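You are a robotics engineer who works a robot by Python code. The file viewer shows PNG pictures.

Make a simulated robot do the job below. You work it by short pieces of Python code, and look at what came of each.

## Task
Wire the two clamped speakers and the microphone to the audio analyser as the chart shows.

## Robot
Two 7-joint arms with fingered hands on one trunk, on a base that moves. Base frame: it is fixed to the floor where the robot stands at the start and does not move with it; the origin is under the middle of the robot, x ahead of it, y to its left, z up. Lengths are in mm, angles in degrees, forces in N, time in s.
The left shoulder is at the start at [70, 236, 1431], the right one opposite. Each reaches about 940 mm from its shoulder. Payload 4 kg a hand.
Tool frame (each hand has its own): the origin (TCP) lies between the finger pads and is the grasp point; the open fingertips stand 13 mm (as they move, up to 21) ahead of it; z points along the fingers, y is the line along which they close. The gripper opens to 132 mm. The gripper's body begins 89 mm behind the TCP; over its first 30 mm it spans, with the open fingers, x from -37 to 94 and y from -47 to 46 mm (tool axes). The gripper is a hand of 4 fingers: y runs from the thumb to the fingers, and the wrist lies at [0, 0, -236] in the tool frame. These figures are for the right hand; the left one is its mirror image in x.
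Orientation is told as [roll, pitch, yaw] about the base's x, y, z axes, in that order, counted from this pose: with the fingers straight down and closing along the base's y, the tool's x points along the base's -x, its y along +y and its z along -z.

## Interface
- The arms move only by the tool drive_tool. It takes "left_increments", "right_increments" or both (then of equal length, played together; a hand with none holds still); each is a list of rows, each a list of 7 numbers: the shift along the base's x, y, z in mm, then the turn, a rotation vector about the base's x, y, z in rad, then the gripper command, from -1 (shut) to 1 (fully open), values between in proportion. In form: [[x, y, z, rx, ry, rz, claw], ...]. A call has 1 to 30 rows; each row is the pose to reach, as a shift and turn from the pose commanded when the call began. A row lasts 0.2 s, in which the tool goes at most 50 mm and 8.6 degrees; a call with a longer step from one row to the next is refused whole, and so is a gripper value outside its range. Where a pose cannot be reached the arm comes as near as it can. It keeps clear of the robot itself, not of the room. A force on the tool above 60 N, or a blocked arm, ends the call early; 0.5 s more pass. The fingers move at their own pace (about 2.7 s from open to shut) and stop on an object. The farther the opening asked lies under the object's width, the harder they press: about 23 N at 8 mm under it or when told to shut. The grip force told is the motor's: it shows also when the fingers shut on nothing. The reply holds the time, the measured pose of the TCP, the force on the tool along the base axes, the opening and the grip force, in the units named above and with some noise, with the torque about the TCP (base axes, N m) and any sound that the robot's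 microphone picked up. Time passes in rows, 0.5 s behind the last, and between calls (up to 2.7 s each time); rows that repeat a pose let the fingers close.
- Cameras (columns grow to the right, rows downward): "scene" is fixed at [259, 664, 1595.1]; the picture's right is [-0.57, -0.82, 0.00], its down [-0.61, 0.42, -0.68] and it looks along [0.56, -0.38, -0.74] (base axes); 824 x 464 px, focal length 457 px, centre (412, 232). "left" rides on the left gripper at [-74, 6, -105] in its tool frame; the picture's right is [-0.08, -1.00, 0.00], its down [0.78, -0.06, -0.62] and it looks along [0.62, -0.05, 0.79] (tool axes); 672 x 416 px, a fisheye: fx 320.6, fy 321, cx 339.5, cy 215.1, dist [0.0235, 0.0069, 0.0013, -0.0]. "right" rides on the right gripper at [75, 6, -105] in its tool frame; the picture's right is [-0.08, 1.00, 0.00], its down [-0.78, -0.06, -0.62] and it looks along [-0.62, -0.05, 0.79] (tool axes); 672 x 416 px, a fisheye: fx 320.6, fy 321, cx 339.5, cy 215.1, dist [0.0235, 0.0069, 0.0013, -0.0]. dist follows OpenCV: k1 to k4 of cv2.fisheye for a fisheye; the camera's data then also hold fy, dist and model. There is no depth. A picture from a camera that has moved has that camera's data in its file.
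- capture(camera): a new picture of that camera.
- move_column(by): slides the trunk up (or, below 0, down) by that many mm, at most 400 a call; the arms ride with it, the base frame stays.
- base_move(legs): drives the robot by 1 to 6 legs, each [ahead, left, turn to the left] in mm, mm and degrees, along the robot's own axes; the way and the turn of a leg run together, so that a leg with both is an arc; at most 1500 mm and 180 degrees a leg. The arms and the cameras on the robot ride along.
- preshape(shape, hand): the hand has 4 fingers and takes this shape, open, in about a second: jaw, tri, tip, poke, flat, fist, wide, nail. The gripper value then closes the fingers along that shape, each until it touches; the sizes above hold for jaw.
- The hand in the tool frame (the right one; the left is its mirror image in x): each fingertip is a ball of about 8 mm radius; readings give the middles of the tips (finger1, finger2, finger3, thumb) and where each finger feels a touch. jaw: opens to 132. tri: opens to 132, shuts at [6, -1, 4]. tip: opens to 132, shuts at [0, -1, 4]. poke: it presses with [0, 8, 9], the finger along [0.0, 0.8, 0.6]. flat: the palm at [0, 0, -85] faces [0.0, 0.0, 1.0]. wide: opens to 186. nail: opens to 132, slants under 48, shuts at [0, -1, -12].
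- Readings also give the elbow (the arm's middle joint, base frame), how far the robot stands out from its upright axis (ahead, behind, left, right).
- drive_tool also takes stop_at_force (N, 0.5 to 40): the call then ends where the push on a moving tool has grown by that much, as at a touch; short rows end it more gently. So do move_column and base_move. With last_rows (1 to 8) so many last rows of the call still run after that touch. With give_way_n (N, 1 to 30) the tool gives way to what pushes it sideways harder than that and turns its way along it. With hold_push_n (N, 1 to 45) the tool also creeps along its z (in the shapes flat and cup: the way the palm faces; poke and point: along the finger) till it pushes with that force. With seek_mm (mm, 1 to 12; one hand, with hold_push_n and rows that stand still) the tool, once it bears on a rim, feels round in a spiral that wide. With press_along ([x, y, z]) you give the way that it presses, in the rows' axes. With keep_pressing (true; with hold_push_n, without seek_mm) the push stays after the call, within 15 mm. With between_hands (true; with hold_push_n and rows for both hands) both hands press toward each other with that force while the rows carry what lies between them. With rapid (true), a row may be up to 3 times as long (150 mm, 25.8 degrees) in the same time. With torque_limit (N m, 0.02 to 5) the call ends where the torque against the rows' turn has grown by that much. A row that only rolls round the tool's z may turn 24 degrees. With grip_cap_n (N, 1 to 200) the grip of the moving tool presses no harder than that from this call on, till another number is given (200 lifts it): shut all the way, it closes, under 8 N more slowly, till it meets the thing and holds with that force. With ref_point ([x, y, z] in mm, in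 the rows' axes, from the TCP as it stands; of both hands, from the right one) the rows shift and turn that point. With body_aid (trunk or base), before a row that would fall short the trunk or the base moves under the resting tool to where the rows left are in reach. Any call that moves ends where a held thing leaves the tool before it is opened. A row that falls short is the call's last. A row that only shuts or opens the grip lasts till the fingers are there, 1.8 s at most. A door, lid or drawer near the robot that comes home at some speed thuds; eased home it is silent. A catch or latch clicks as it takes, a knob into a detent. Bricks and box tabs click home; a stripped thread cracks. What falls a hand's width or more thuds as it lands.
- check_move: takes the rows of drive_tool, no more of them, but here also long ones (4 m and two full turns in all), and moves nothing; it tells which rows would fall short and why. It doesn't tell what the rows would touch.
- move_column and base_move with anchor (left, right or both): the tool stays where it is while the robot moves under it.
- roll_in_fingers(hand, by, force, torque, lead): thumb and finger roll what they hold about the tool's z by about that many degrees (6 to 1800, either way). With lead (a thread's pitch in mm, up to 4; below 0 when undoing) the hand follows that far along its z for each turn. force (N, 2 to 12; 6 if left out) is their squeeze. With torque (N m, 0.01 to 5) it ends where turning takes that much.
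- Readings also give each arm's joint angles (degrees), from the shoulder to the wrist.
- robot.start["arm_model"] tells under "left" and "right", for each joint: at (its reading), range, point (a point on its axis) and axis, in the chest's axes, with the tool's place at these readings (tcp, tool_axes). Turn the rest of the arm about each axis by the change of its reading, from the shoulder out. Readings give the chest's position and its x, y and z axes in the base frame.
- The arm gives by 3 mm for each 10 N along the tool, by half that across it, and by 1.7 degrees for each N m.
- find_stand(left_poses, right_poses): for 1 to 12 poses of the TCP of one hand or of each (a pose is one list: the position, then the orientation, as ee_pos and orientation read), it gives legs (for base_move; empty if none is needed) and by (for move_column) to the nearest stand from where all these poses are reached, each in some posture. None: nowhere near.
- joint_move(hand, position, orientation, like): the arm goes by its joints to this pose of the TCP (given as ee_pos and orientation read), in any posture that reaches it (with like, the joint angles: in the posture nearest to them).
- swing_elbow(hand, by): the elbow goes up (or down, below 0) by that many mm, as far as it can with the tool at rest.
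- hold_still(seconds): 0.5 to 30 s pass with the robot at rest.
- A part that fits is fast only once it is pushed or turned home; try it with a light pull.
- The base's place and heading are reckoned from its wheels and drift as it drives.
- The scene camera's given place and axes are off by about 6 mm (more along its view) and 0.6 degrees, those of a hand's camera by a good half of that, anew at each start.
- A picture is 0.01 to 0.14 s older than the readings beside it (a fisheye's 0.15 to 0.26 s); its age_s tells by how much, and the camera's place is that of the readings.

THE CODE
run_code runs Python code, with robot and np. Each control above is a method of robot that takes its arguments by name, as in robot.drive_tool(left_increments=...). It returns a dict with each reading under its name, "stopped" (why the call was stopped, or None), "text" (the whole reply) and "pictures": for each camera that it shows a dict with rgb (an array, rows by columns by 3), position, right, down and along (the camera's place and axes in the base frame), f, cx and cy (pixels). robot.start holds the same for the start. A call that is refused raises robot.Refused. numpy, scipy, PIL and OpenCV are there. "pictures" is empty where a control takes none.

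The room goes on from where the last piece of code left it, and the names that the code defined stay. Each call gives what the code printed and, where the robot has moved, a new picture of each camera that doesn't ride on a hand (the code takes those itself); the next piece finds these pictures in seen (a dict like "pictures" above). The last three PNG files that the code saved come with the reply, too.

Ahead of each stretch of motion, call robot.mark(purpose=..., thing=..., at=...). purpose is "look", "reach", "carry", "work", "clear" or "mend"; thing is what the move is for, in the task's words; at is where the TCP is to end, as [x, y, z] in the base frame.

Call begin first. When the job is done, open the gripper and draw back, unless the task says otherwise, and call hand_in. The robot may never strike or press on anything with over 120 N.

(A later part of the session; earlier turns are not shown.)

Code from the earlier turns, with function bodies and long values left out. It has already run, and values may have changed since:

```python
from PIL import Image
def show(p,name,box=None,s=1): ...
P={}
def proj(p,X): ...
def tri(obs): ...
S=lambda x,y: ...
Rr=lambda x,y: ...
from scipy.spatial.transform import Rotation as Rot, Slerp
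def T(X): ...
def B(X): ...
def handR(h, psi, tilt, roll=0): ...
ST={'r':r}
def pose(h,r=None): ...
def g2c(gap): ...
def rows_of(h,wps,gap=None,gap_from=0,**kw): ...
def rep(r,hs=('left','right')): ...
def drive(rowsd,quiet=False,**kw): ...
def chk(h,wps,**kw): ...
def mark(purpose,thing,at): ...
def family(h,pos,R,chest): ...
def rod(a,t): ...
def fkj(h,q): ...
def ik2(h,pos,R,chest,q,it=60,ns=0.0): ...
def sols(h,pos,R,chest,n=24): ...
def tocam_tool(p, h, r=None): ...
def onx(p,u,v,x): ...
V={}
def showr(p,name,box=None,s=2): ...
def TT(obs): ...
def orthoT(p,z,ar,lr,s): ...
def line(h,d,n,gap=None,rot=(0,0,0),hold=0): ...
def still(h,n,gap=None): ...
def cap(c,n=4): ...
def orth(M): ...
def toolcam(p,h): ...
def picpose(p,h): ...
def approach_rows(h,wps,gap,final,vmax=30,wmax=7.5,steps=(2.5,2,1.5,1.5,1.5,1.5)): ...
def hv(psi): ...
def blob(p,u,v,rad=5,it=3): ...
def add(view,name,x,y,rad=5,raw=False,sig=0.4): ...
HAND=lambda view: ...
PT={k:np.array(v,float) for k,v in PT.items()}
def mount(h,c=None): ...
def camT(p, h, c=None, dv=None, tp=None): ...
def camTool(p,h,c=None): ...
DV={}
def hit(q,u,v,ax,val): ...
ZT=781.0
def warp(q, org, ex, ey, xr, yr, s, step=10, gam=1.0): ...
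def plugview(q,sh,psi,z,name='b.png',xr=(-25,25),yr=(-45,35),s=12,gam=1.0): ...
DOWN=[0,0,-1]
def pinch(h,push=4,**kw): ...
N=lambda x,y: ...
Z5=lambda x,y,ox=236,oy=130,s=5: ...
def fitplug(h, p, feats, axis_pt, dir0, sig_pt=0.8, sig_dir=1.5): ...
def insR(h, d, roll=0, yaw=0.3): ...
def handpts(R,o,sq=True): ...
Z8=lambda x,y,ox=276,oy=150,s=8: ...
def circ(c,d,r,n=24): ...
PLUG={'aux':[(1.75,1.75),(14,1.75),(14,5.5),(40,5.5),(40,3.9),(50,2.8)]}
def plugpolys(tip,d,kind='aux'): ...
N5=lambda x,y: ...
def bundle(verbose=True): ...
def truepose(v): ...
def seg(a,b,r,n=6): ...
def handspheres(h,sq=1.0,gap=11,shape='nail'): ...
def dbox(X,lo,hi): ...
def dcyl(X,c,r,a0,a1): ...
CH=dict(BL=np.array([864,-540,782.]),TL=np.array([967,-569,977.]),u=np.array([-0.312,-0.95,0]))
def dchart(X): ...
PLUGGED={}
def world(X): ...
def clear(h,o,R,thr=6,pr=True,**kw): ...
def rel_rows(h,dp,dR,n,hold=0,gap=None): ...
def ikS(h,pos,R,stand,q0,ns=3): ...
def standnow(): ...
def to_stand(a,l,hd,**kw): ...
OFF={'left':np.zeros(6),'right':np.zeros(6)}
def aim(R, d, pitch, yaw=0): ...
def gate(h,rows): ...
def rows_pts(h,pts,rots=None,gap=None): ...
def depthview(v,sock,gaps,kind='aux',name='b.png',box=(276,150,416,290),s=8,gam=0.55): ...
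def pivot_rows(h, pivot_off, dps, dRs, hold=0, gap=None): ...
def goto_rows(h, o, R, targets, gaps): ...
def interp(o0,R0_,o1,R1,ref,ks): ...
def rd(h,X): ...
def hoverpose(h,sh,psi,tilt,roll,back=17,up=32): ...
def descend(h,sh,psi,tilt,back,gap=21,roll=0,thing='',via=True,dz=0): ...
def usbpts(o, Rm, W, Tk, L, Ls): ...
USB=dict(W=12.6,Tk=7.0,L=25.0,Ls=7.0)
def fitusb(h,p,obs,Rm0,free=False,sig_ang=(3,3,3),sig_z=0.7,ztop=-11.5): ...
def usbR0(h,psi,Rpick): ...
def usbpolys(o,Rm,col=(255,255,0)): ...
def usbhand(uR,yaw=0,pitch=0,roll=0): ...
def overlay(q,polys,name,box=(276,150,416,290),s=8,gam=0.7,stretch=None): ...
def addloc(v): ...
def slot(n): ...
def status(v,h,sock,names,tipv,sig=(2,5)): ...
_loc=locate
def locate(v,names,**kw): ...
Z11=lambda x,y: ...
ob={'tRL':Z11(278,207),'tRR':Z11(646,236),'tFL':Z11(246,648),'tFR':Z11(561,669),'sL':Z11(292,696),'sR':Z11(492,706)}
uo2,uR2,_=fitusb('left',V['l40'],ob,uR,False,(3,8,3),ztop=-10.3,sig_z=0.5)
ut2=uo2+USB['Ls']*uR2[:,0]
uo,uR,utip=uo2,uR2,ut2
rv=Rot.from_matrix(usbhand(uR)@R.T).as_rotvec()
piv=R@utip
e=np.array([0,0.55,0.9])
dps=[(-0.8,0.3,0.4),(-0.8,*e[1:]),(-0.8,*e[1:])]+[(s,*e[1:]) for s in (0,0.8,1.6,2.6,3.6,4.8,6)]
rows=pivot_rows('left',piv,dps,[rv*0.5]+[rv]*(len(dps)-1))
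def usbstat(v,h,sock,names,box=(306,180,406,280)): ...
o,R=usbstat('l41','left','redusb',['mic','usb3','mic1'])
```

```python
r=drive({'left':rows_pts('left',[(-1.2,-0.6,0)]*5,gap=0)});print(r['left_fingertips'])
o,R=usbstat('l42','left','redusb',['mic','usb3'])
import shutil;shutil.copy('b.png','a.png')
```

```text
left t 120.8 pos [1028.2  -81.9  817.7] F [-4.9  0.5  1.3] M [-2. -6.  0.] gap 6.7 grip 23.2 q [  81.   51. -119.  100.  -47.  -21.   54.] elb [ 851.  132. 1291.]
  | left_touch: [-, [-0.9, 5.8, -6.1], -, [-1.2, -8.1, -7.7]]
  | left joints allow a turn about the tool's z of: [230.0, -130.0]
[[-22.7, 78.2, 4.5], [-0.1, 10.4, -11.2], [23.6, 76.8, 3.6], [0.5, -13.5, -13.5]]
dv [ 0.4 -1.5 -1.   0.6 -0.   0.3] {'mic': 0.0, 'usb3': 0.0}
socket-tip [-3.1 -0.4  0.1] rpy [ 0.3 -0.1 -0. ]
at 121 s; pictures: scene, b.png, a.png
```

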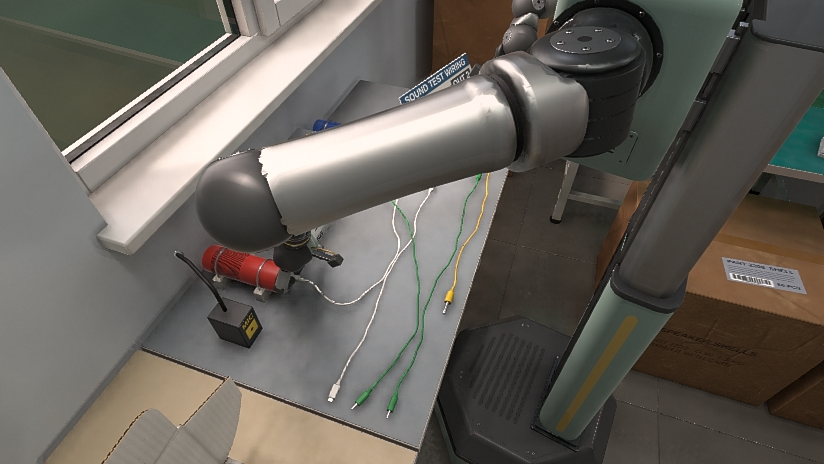

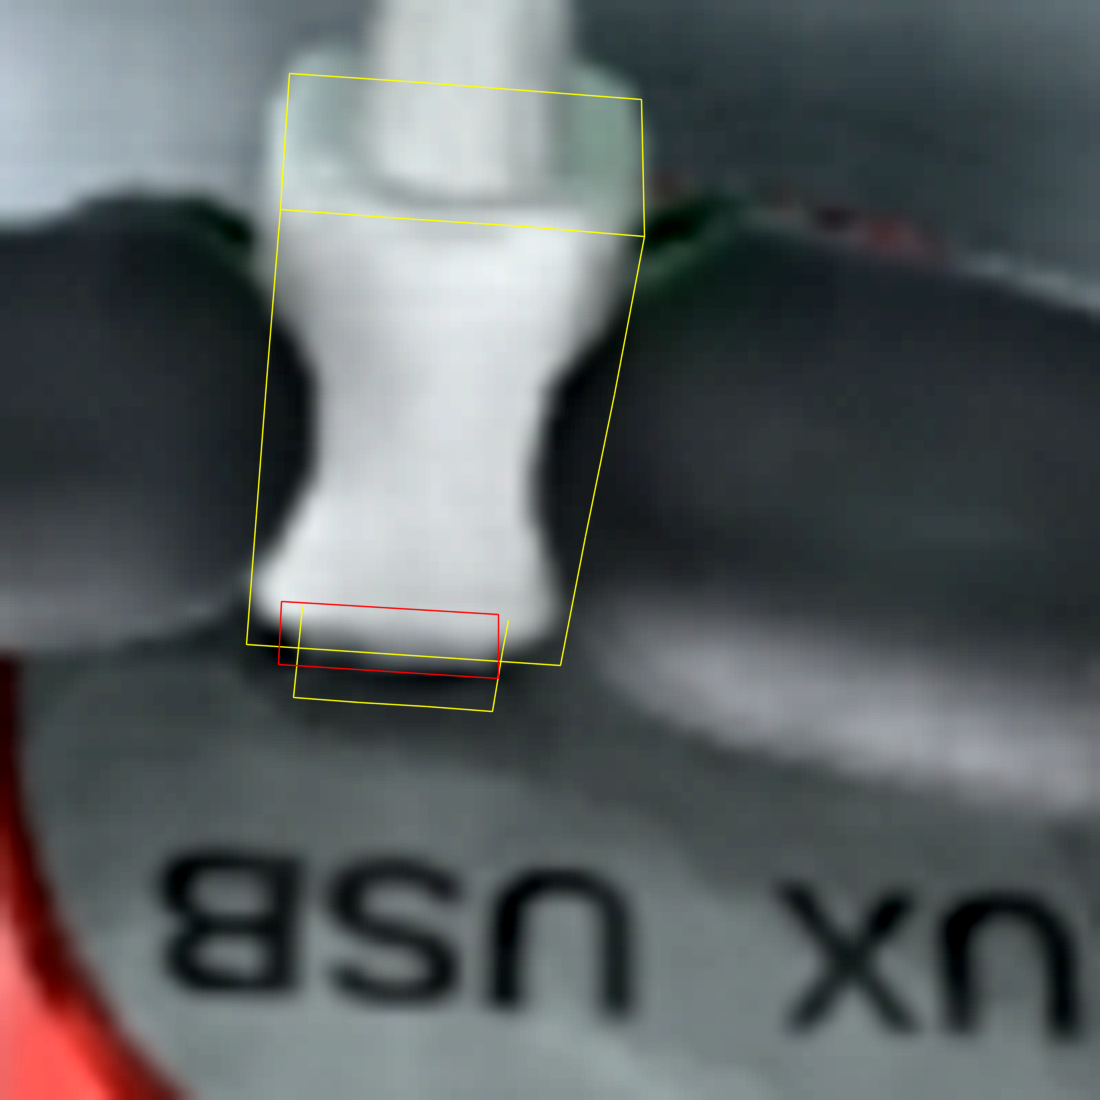

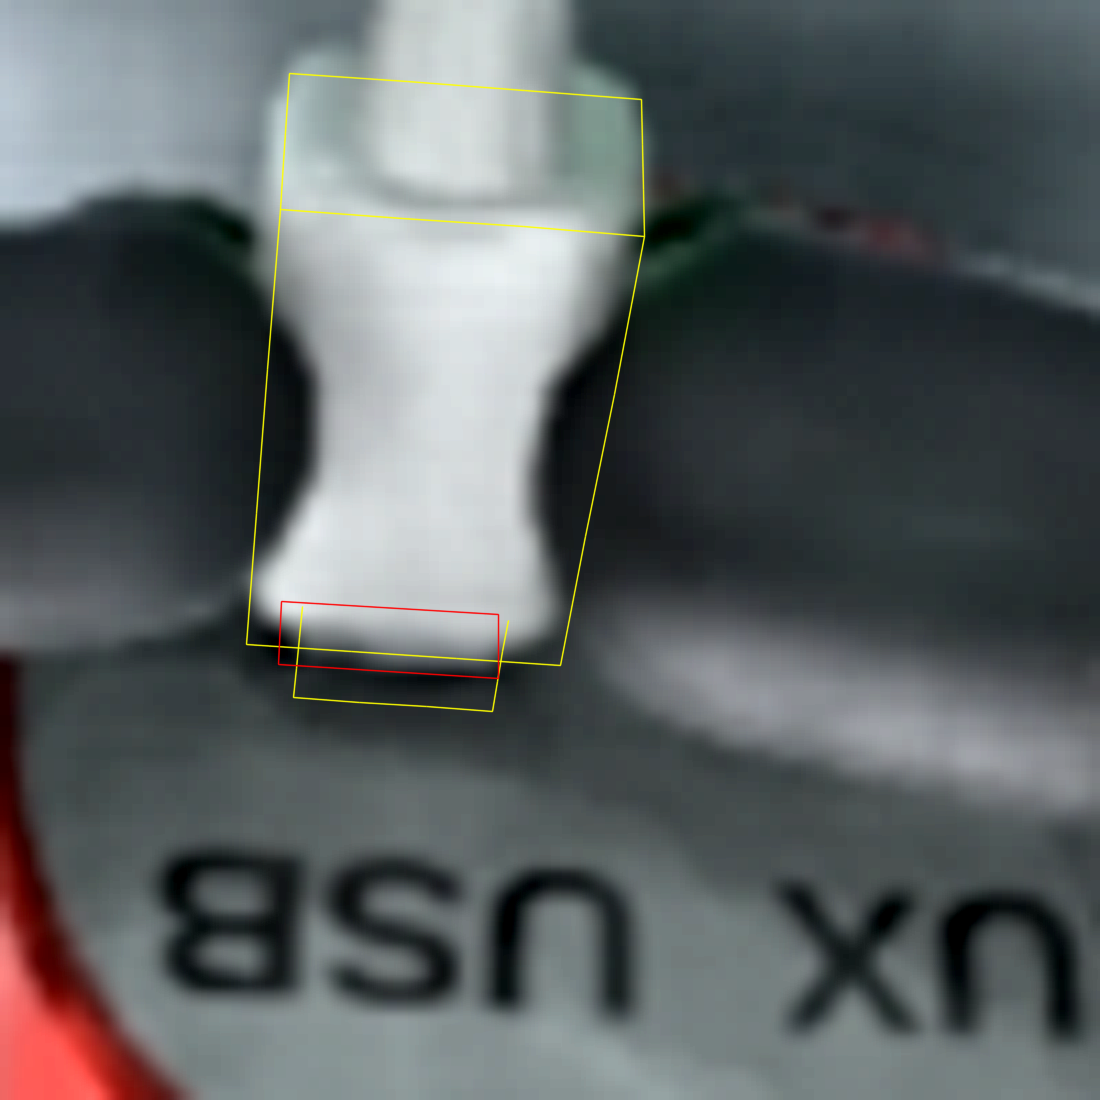

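```python
p0=pose('left')[0]
ss=np.arange(1,10)*1.2
r=drive({'left':rows_pts('left',[(s,0,0.5*min(1,s/2)) for s in ss])},stop_at_force=13);print('moved',pose('left')[0]-p0)
o,R=usbstat('l43','left','redusb',['mic','usb3'])
```

```text
left t 122.8 pos [1033.7  -81.4  816.5] F [-12.7   0.1   1.4] M [-2. -9.  3.] gap 6.7 grip 22.7 q [  81.   51. -119.   98.  -47.  -20.   53.] elb [ 852.  124. 1289.]
  | left_touch: [-, [0.4, 5.1, -6.9], -, [1.1, -8.3, -7.8]]
  | left joints allow a turn about the tool's z of: [230.0, -130.0]
  | heard: snap
moved [ 5.5  0.6 -1.2]
dv [-0.2 -1.8  0.3 -0.1 -0.1  0.2] {'mic': 0.0, 'usb3': 0.0}
socket-tip [-8.9 -0.3  0.5] rpy [ 0.3  0.2 -0.2]
at 123 s; pictures: scene, b.png
```

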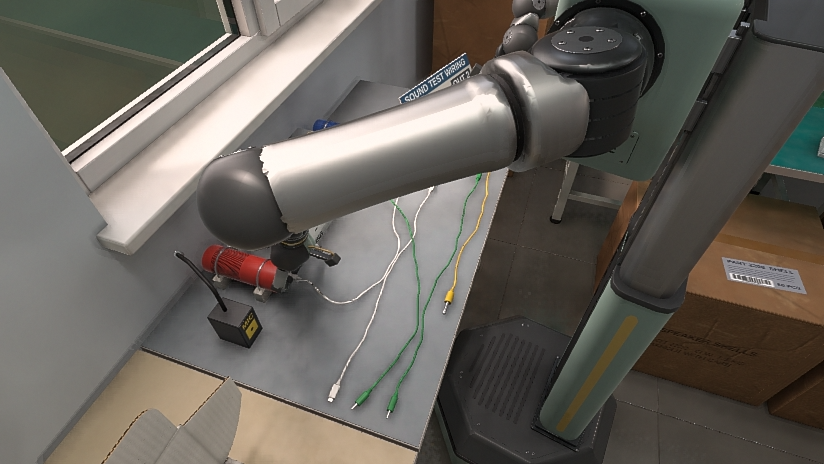

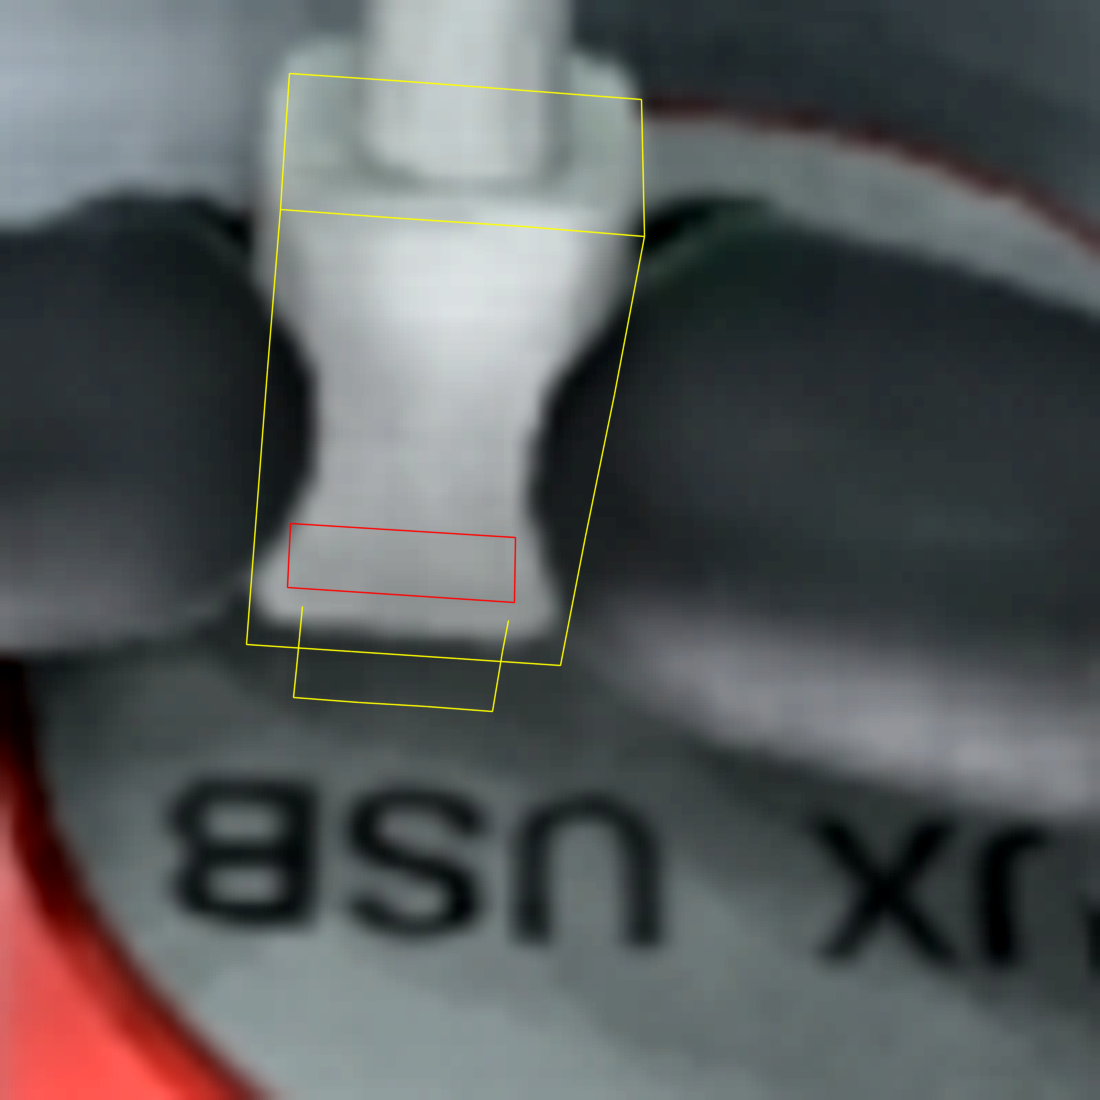

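```python
def pullcheck(h,F=None,extra=2.2):
    F=-T(ST['r'][h+'_force'])[0] if F is None else F
    d=F*0.55+extra;p0=pose(h)[0]
    r=drive({h:rows_pts(h,[(-d*k,0,0) for k in (0.35,0.7,0.9,1,1,1,1)])});print('moved',pose(h)[0]-p0);return r
r=pullcheck('left')
PLUGGED['redusb']=(6.3,25.6)
q=camT(V['l33'],'left',dv=DV['l33'])
ar=(690,940);lr=(-40,150)
Image.fromarray(warp(q,[0,0,ZT+5.5],[0,-1,0],[1,0,0],(-150,30),(700,880),6,10,0.7)).save('a.png')
```

```text
left t 124.3 pos [1034.3  -83.4  817.3] F [ 3.1  0.2 -0.2] M [ 1.  1. -3.] gap 6.0 grip 22.9 q [  81.   51. -119.   99.  -47.  -21.   53.] elb [ 852.  129. 1286.]
  | left_touch: [-, [0.8, 5.2, -6.9], -, [-0.9, -8.3, -7.7]]
  | left joints allow a turn about the tool's z of: [230.0, -130.0]
moved [ 0.6 -2.1  0.8]
at 124 s; pictures: scene, a.png
```

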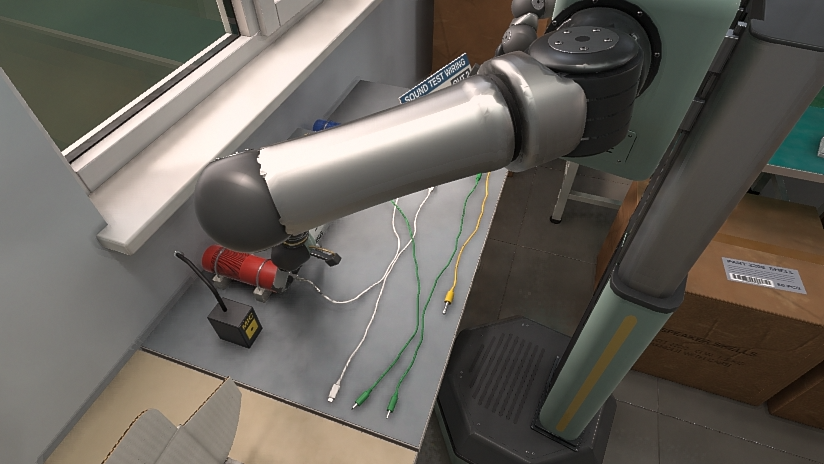

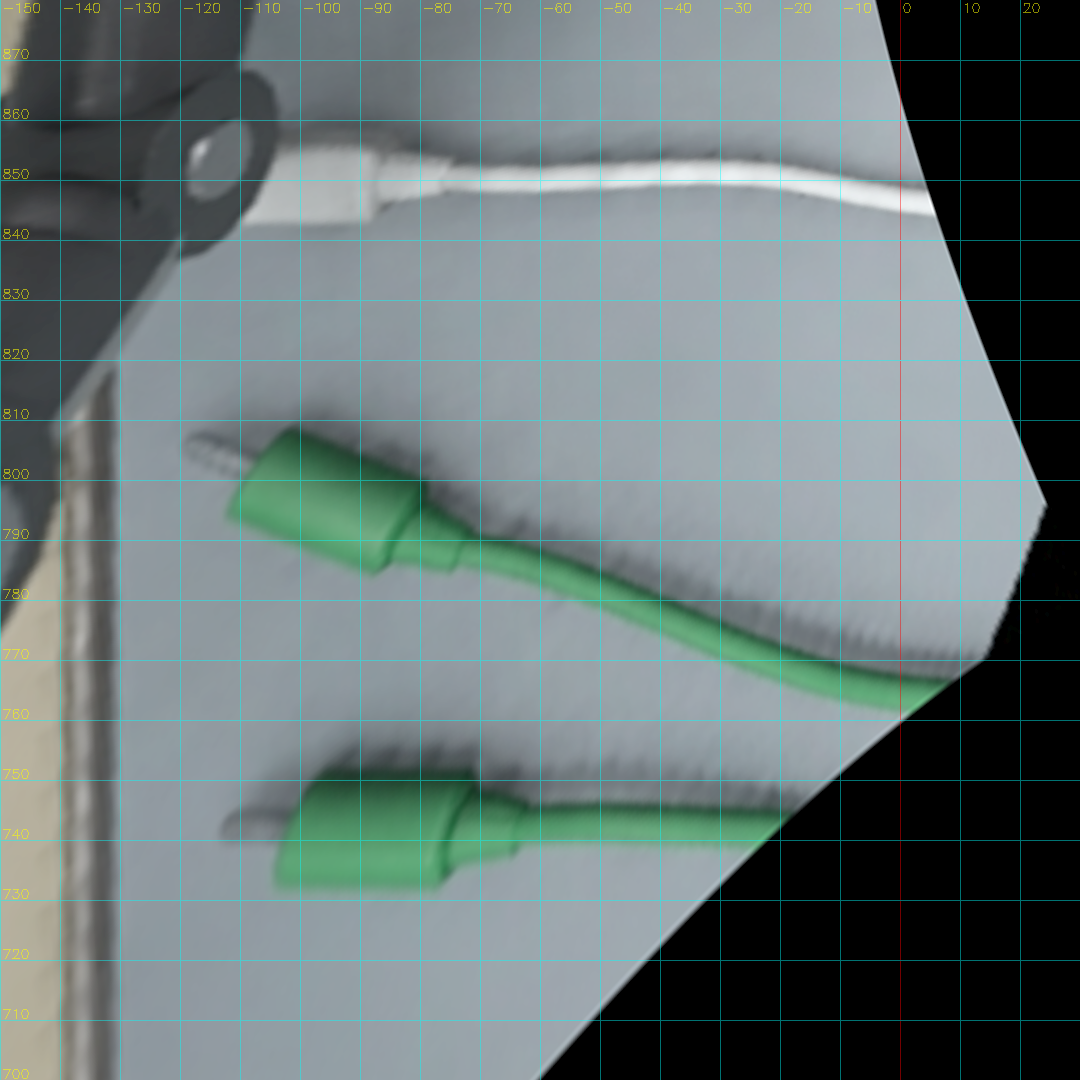

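```python
def cq(v):
    h=HAND(v);return camT(V[v],h,dv=DV.get(v,np.zeros(6)))
def tri2(obs): return tri([(cq(v) if isinstance(v,str) else v,*Rr(*uv)) for v,uv in obs])
qs=dict(P['scene']);
for k in ('position','right','down','along'): qs[k]=T(P['scene'][k])
print('head tip',tri2([('l1',(1288,245)),('l24',(1260,724)),('l28',(1238,603)),('r8',(1286,553))]))
print('head base',tri2([('l1',(1336,235)),('l24',(1297,743)),('l28',(1274,616)),('r8',(1310,572))]))
print('neck base',hit(cq('l36'),*Rr(1086,733),2,856),hit(qs,*S(225,840),2,856))
for u,v_ in [(225,840),(205,800),(170,755),(125,708),(88,675)]: print(hit(qs,*S(u,v_),1,50))
DV['r8']=np.array([-0.8,-1.8,0,0,0,0.])
print('TL',tri2([('r1',(618,542)),('r2',(619,749)),('r8',(896,729))]),'BL',tri2([('r1',(702,80)),('r2',(713,207)),('r8',(958,193)),('l13',(334,312))]))
print('BR',hit(cq('r8'),*Rr(170,80),2,784))
```

```text
head tip (array([1220.3,  -21.2,  896.1]), [1.1, 1.5, 4.5, 6.0])
head base (array([1211.5,    0.4,  920.3]), [1.2, 3.1, 2.5, 3.7])
neck base [1106.3   63.8  856. ] [1094.9   49.5  856. ]
[1094.2   50.   857.1]
[1092.4   50.   902.2]
[1101.1   50.   944.2]
[1116.4   50.   982.1]
[1131.1   50.  1005.6]
TL (array([ 965.3, -568.8,  977.3]), [0.2, 0.3, 0.3]) BL (array([ 864.4, -533.4,  783.6]), [1.7, 1.4, 2.0, 0.8])
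BR [ 768.  -819.1  784. ]
at 124 s; pictures: none, as the robot has not moved
```

```python
CH.update(BL=np.array([864.4,-535,782.]),TL=np.array([965.3,-568.8,977.3]),u=np.array([-0.321,-0.947,0]))
OFF['left']=np.array([0,-1.5,-0.5,0,0,0.])
sh=np.array([801,106.5]);psi=69
hp,hR=hoverpose('left',sh,psi,8,-2.3,back=15,up=28)
mark('clear','white plug in RED USB',pose('left')[0]+[-30,0,30])
p,R=pose('left')
w=[(p+[-24,1,14],R),(p+[-70,30,45],handR('left',12,10)),(hp+[10,-15,14],hR),(hp,hR)]
rows=still('left',1,gap=20)+rows_of('left',w,gap=20,vmax=36);rows+=[rows[-1]]*2;gate('left',rows);print(len(rows))
r=drive({'left':rows})
mark('reach','green plug for RED AUX',hp+[0,6,-28])
V['l44']=cap('left',6);show(V['l44'],'a.png',None,2)
plugview(camT(V['l44'],'left',dv=OFF['left']),sh,psi,ZT+5.5)
```

```text
16
left t 128.5 pos [793.3  88.6 808.2] F [-0.4  0.1  0.5] M [-0. -4. -1.] gap 20.7 grip 0.2 q [  73.   88. -125.  124.  -43.  -35.  104.] elb [ 670.  254. 1308.]
  | left joints allow a turn about the tool's z of: [270.0, -60.0]
at 129 s; pictures: scene, a.png, b.png
```

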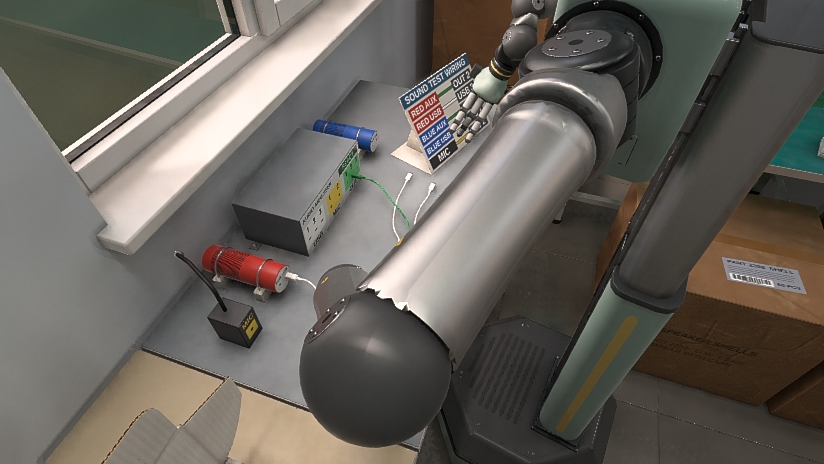

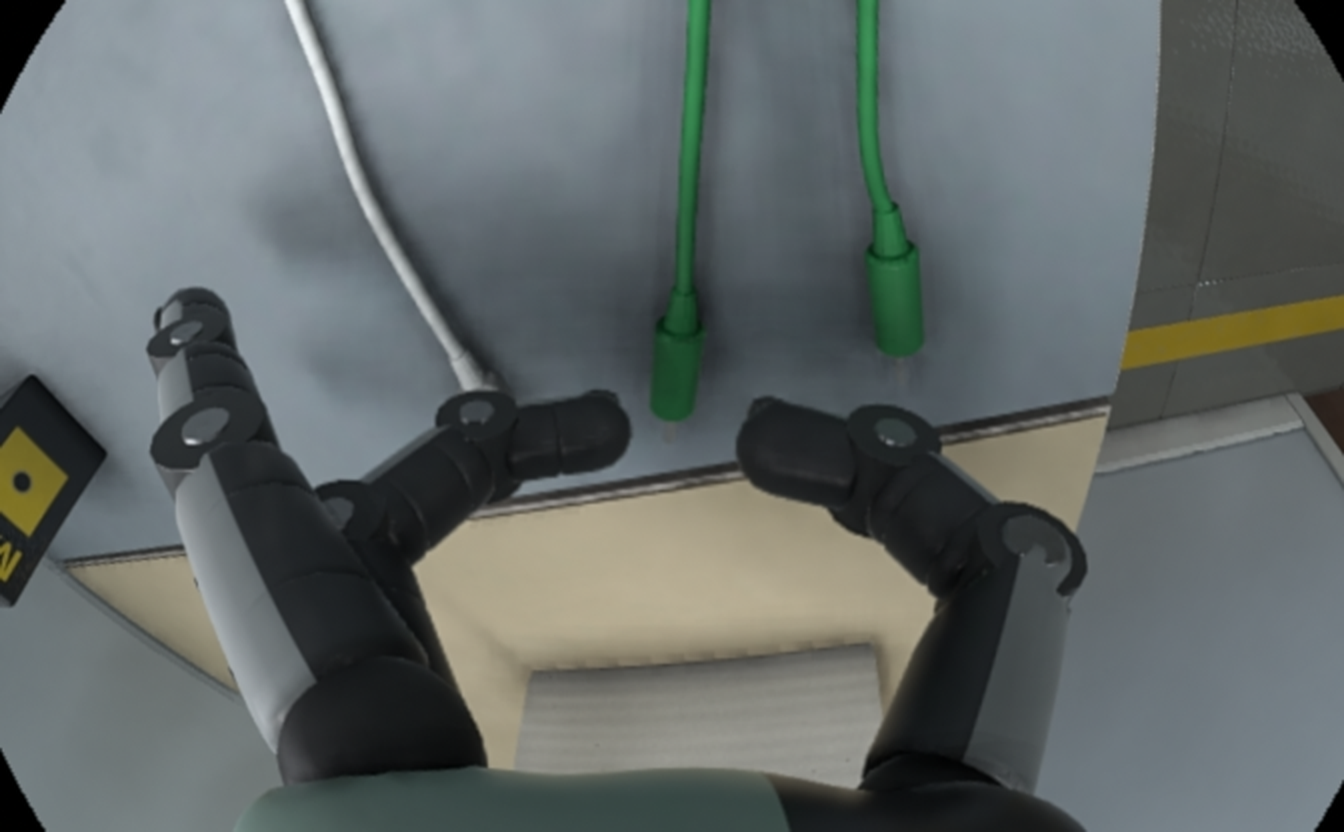

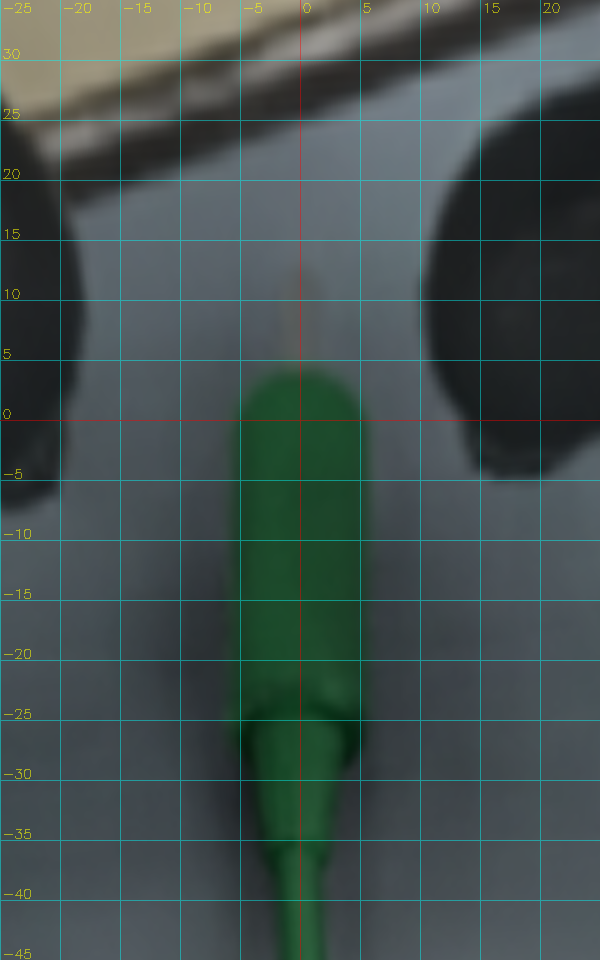

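```python
sh=sh-0.5*hv(psi)[:2]
r=descend('left',sh,psi,8,16,gap=20,roll=-2.3,thing='green plug for RED AUX')
V['l45']=cap('left');show(V['l45'],'a.png',(236,130,436,310),5)
r=drive({'left':still('left',4,gap=3)},hold_push_n=4,press_along=DOWN);print(r['left_fingertips'])
V['l46']=cap('left',8);show(V['l46'],'b.png',(276,150,416,290),8)
```

```text
expected [797.6  92.8 778.3]
STOPPED stopped in row 9 (left hand): the force on the tool changed by as much as was asked; the commanded pose now lies on the row's line, as far along as the tool got
left t 131.1 pos [796.6  92.9 778.7] F [ 0.7 -0.8  0.9] M [-1. -2. -3.] gap 20.7 grip 0.0 q [  69.   84. -127.  119.  -37.  -34.  102.] elb [ 689.  248. 1293.]
  | left joints allow a turn about the tool's z of: [270.0, -70.0]
  | stopped in row 9 (left hand): the force on the tool changed by as much as was asked; the commanded pose now lies on the row's line, as far along as the tool got
left t 133.8 pos [801.3  91.9 779.5] F [ 2.7 -1.2  5. ] M [-18. -50.  -2.] gap 6.1 grip 9.3 q [  69.   84. -127.  119.  -35.  -35.  101.] elb [ 687.  247. 1297.]
  | left_touch: [[-23.7, 95.1, -0.8], [-0.4, 4.1, -10.0], [21.8, 85.9, 5.9], [0.2, -6.6, -11.0]]
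  | left joints allow a turn about the tool's z of: [270.0, -70.0]
[[-22.9, 95.2, -5.4], [0.3, 10.1, -11.2], [22.7, 86.2, -0.3], [0.2, -14.2, -12.7]]
at 134 s; pictures: scene, a.png, b.png
```

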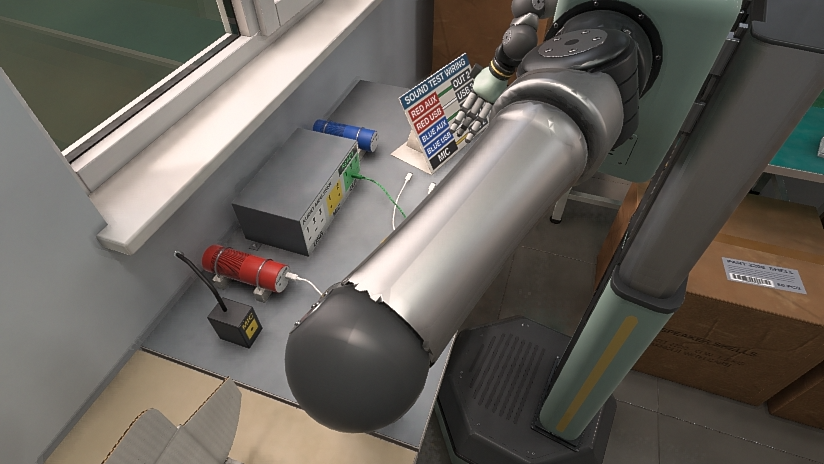

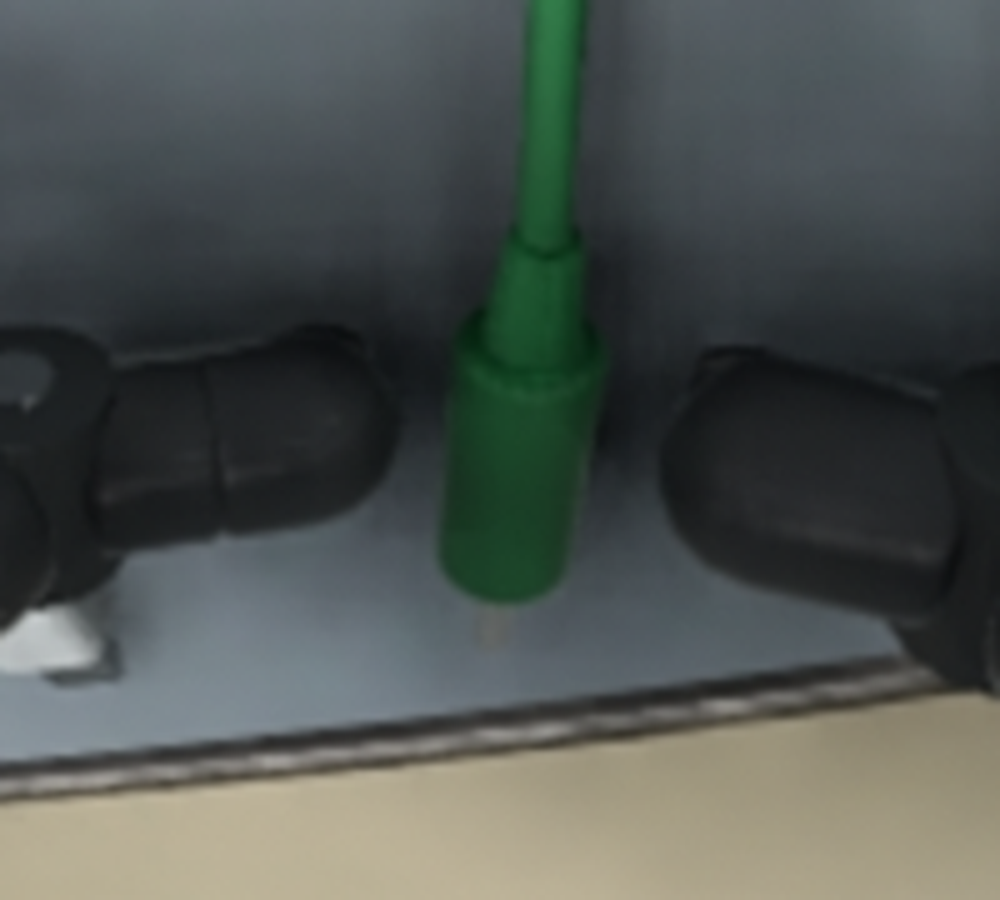

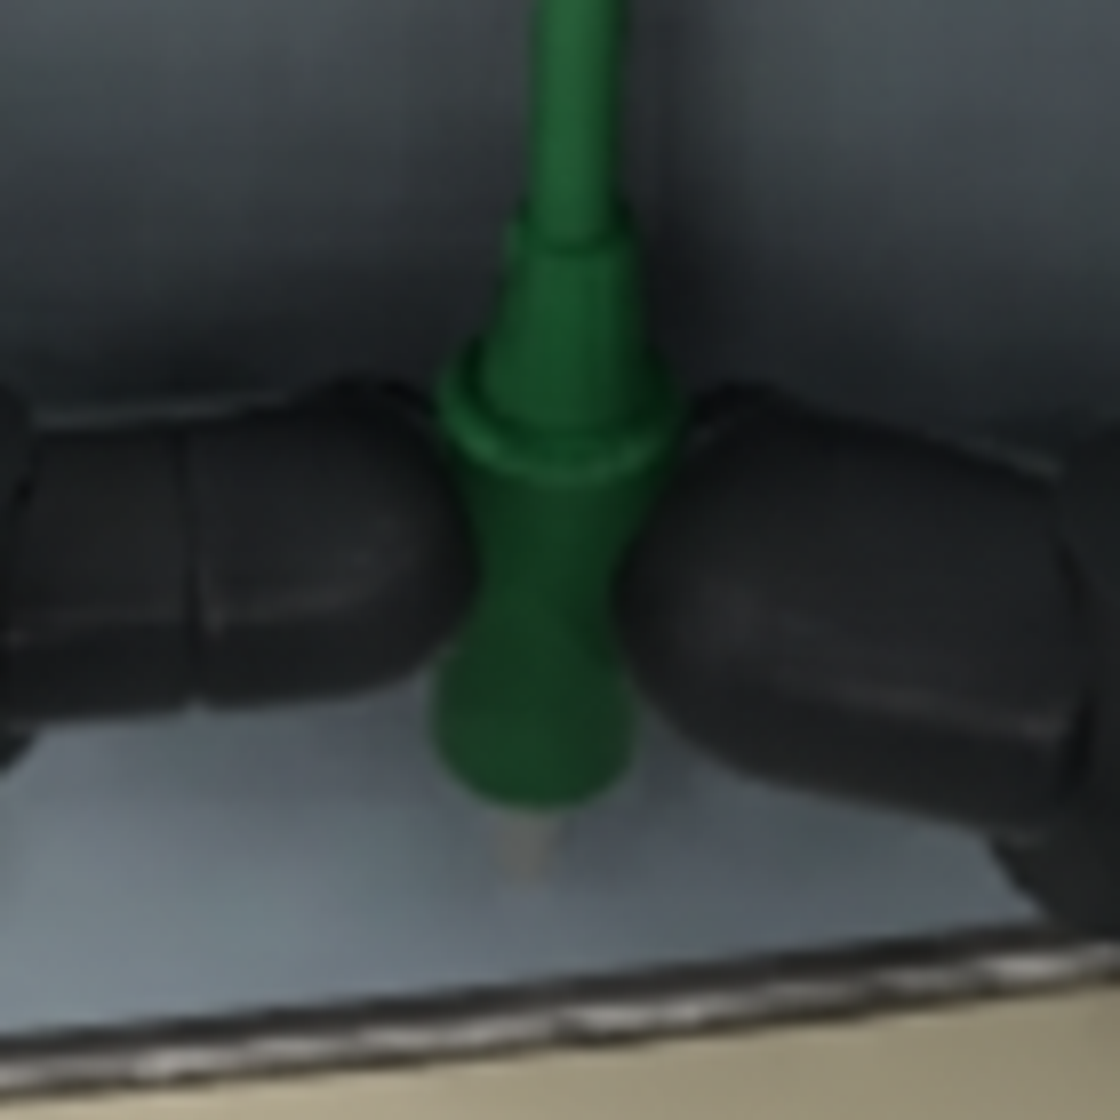

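```python
d0=picpose(V['l45'],'left')[1].T@hv(psi)
tip,dd=fitplug('left',V['l46'],[(1.75,Z8(523,868),0.7),(40,Z8(562,398),0.8),(14,Z8(535,728),0.8),(50,Z8(572,225),1.0)],np.array([0,-1.5,-8.5]),d0,0.8,2.5)
overlay(camTool(V['l46'],'left'),plugpolys(tip,dd),'b.png')
for ro in (-15,-22,-30,-38):
    Ri=insR('left',dd,ro,0);ox=PT['redaux']+[14,0,0]-Ri@tip
    print(ro,ikS('left',ox,Ri,standnow(),[81,51,-119,99,-47,-21,53]));clear('left',ox,Ri,thr=8);clear('left',ox,Ri,sq=0,gap=19,thr=8)
```

```text
tip [31.4 -1.7 -4. ] yaw/pitch dev [-2.3  0.2] res [ 0.2 -0.5  0.  -1.  -0.1  1.   0.4  0.7 -0.  -1.  -0.1 -0.6  0.1] tip ahead of pinch 31.7
-15 (array([  70.,   62., -105.,   92.,  -42.,   -3.,   36.]), np.float64(0.0), array([ 798.,  172., 1266.]))
   clear: [(-0.8, 'finger', 'plug redusb')]
   clear: [(-2.1, 'finger', 'plug redusb')]
-22 (array([  68.,   64., -104.,   91.,  -37.,    4.,   33.]), np.float64(0.0), array([ 786.,  181., 1264.]))
   clear: [(1.6, 'finger', 'plug redusb')]
   clear: [(0.2, 'finger', 'plug redusb')]
-30 (array([  65.,   66., -104.,   87.,  -31.,   14.,   32.]), np.float64(0.0), array([ 776.,  187., 1260.]))
   clear: [(4.2, 'finger', 'plug redusb')]
   clear: [(2.9, 'finger', 'plug redusb')]
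-38 (array([  62.,   66., -104.,   83.,  -25.,   23.,   31.]), np.float64(0.0), array([ 770.,  190., 1253.]))
   clear: [(6.3, 'finger', 'plug redusb')]
   clear: [(4.9, 'finger', 'plug redusb')]
at 134 s; pictures: b.png
```

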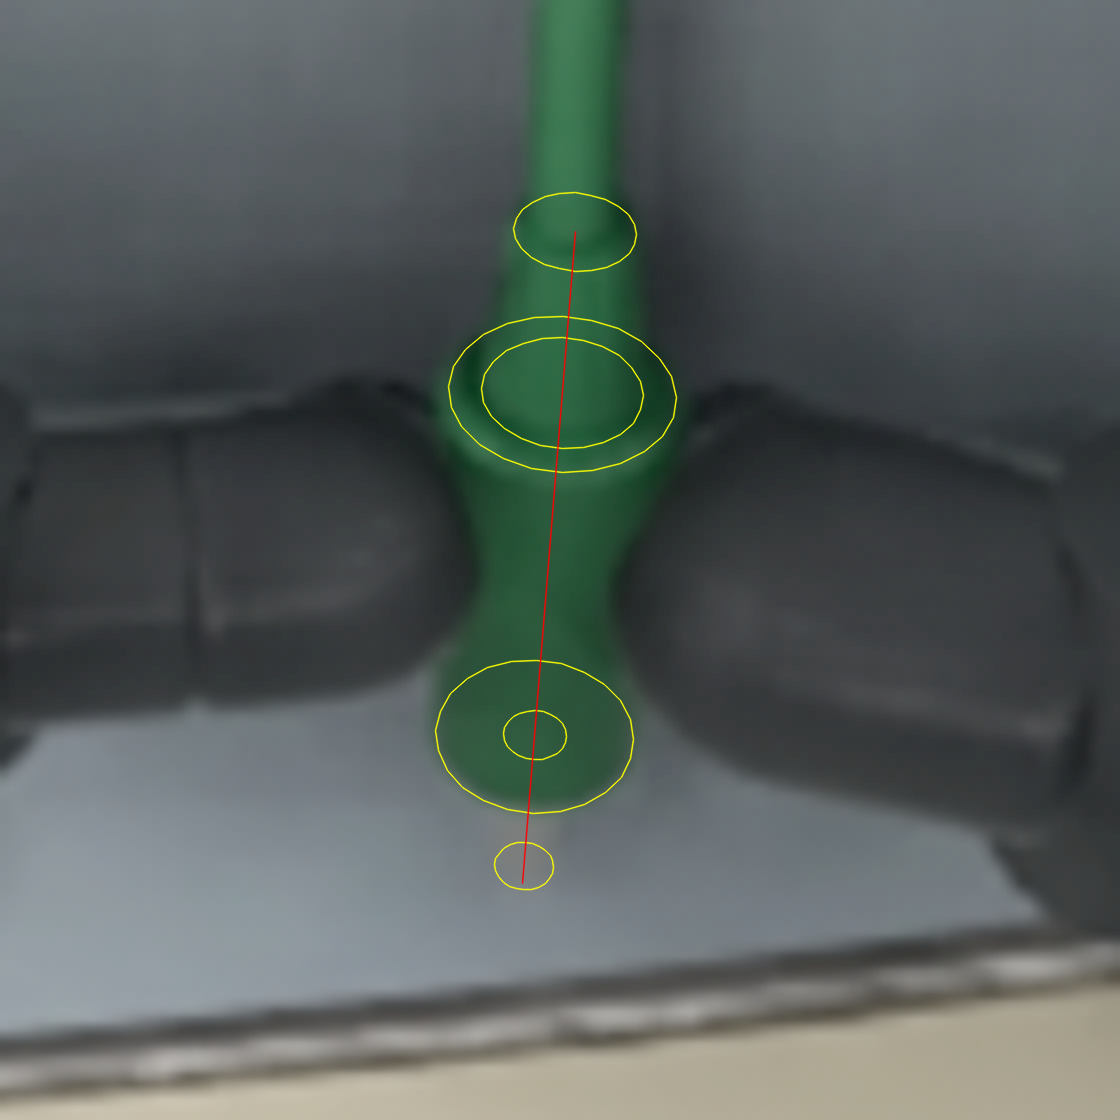

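```python
PLUG['aux']=[(1.75,1.75),(14,1.75),(14,5.7),(39.2,5.7),(39.2,3.9),(49.2,2.8)]
Ri=insR('left',dd,-30,0);pre=rd('left',PT['redaux']-[14,0,0])-Ri@tip+[3,-1,2]
p,R=pose('left')
w=[(p+[0,0,12],R),(p+[10,-8,45],R),((930,-15,838),insR('left',dd,-18,22)),(pre+[-18,3,5],insR('left',dd,-30,2)),(pre,Ri)]
rows=rows_of('left',w,vmax=28,wmax=7);rows+=[rows[-1]]*2;gate('left',rows);print(len(rows),pre)
mark('carry','green plug for RED AUX',pre)
r=drive({'left':rows});print(r['left_fingertips'])
V['l47']=cap('left',12);show(V['l47'],'a.png',None,2)
overlay(camTool(V['l47'],'left'),plugpolys(tip,dd),'b.png',gam=0.6)
```

```text
18 [1002.4  -61.   818.6]
left t 137.5 pos [998.7 -59.  814.6] F [ 0.3 -0.1 -1.2] M [ 3. -2.  2.] gap 6.0 grip 8.0 q [  72.   69. -114.   96.  -26.    9.   34.] elb [ 769.  206. 1277.]
  | left_touch: [-, [0.2, 4.3, -10.0], -, [0.4, -7.3, -10.2]]
  | left joints allow a turn about the tool's z of: [210.0, -140.0]
[[-23.0, 77.9, 4.4], [0.3, 10.1, -11.2], [22.8, 77.4, 3.5], [0.2, -14.2, -12.7]]
at 138 s; pictures: scene, a.png, b.png
```

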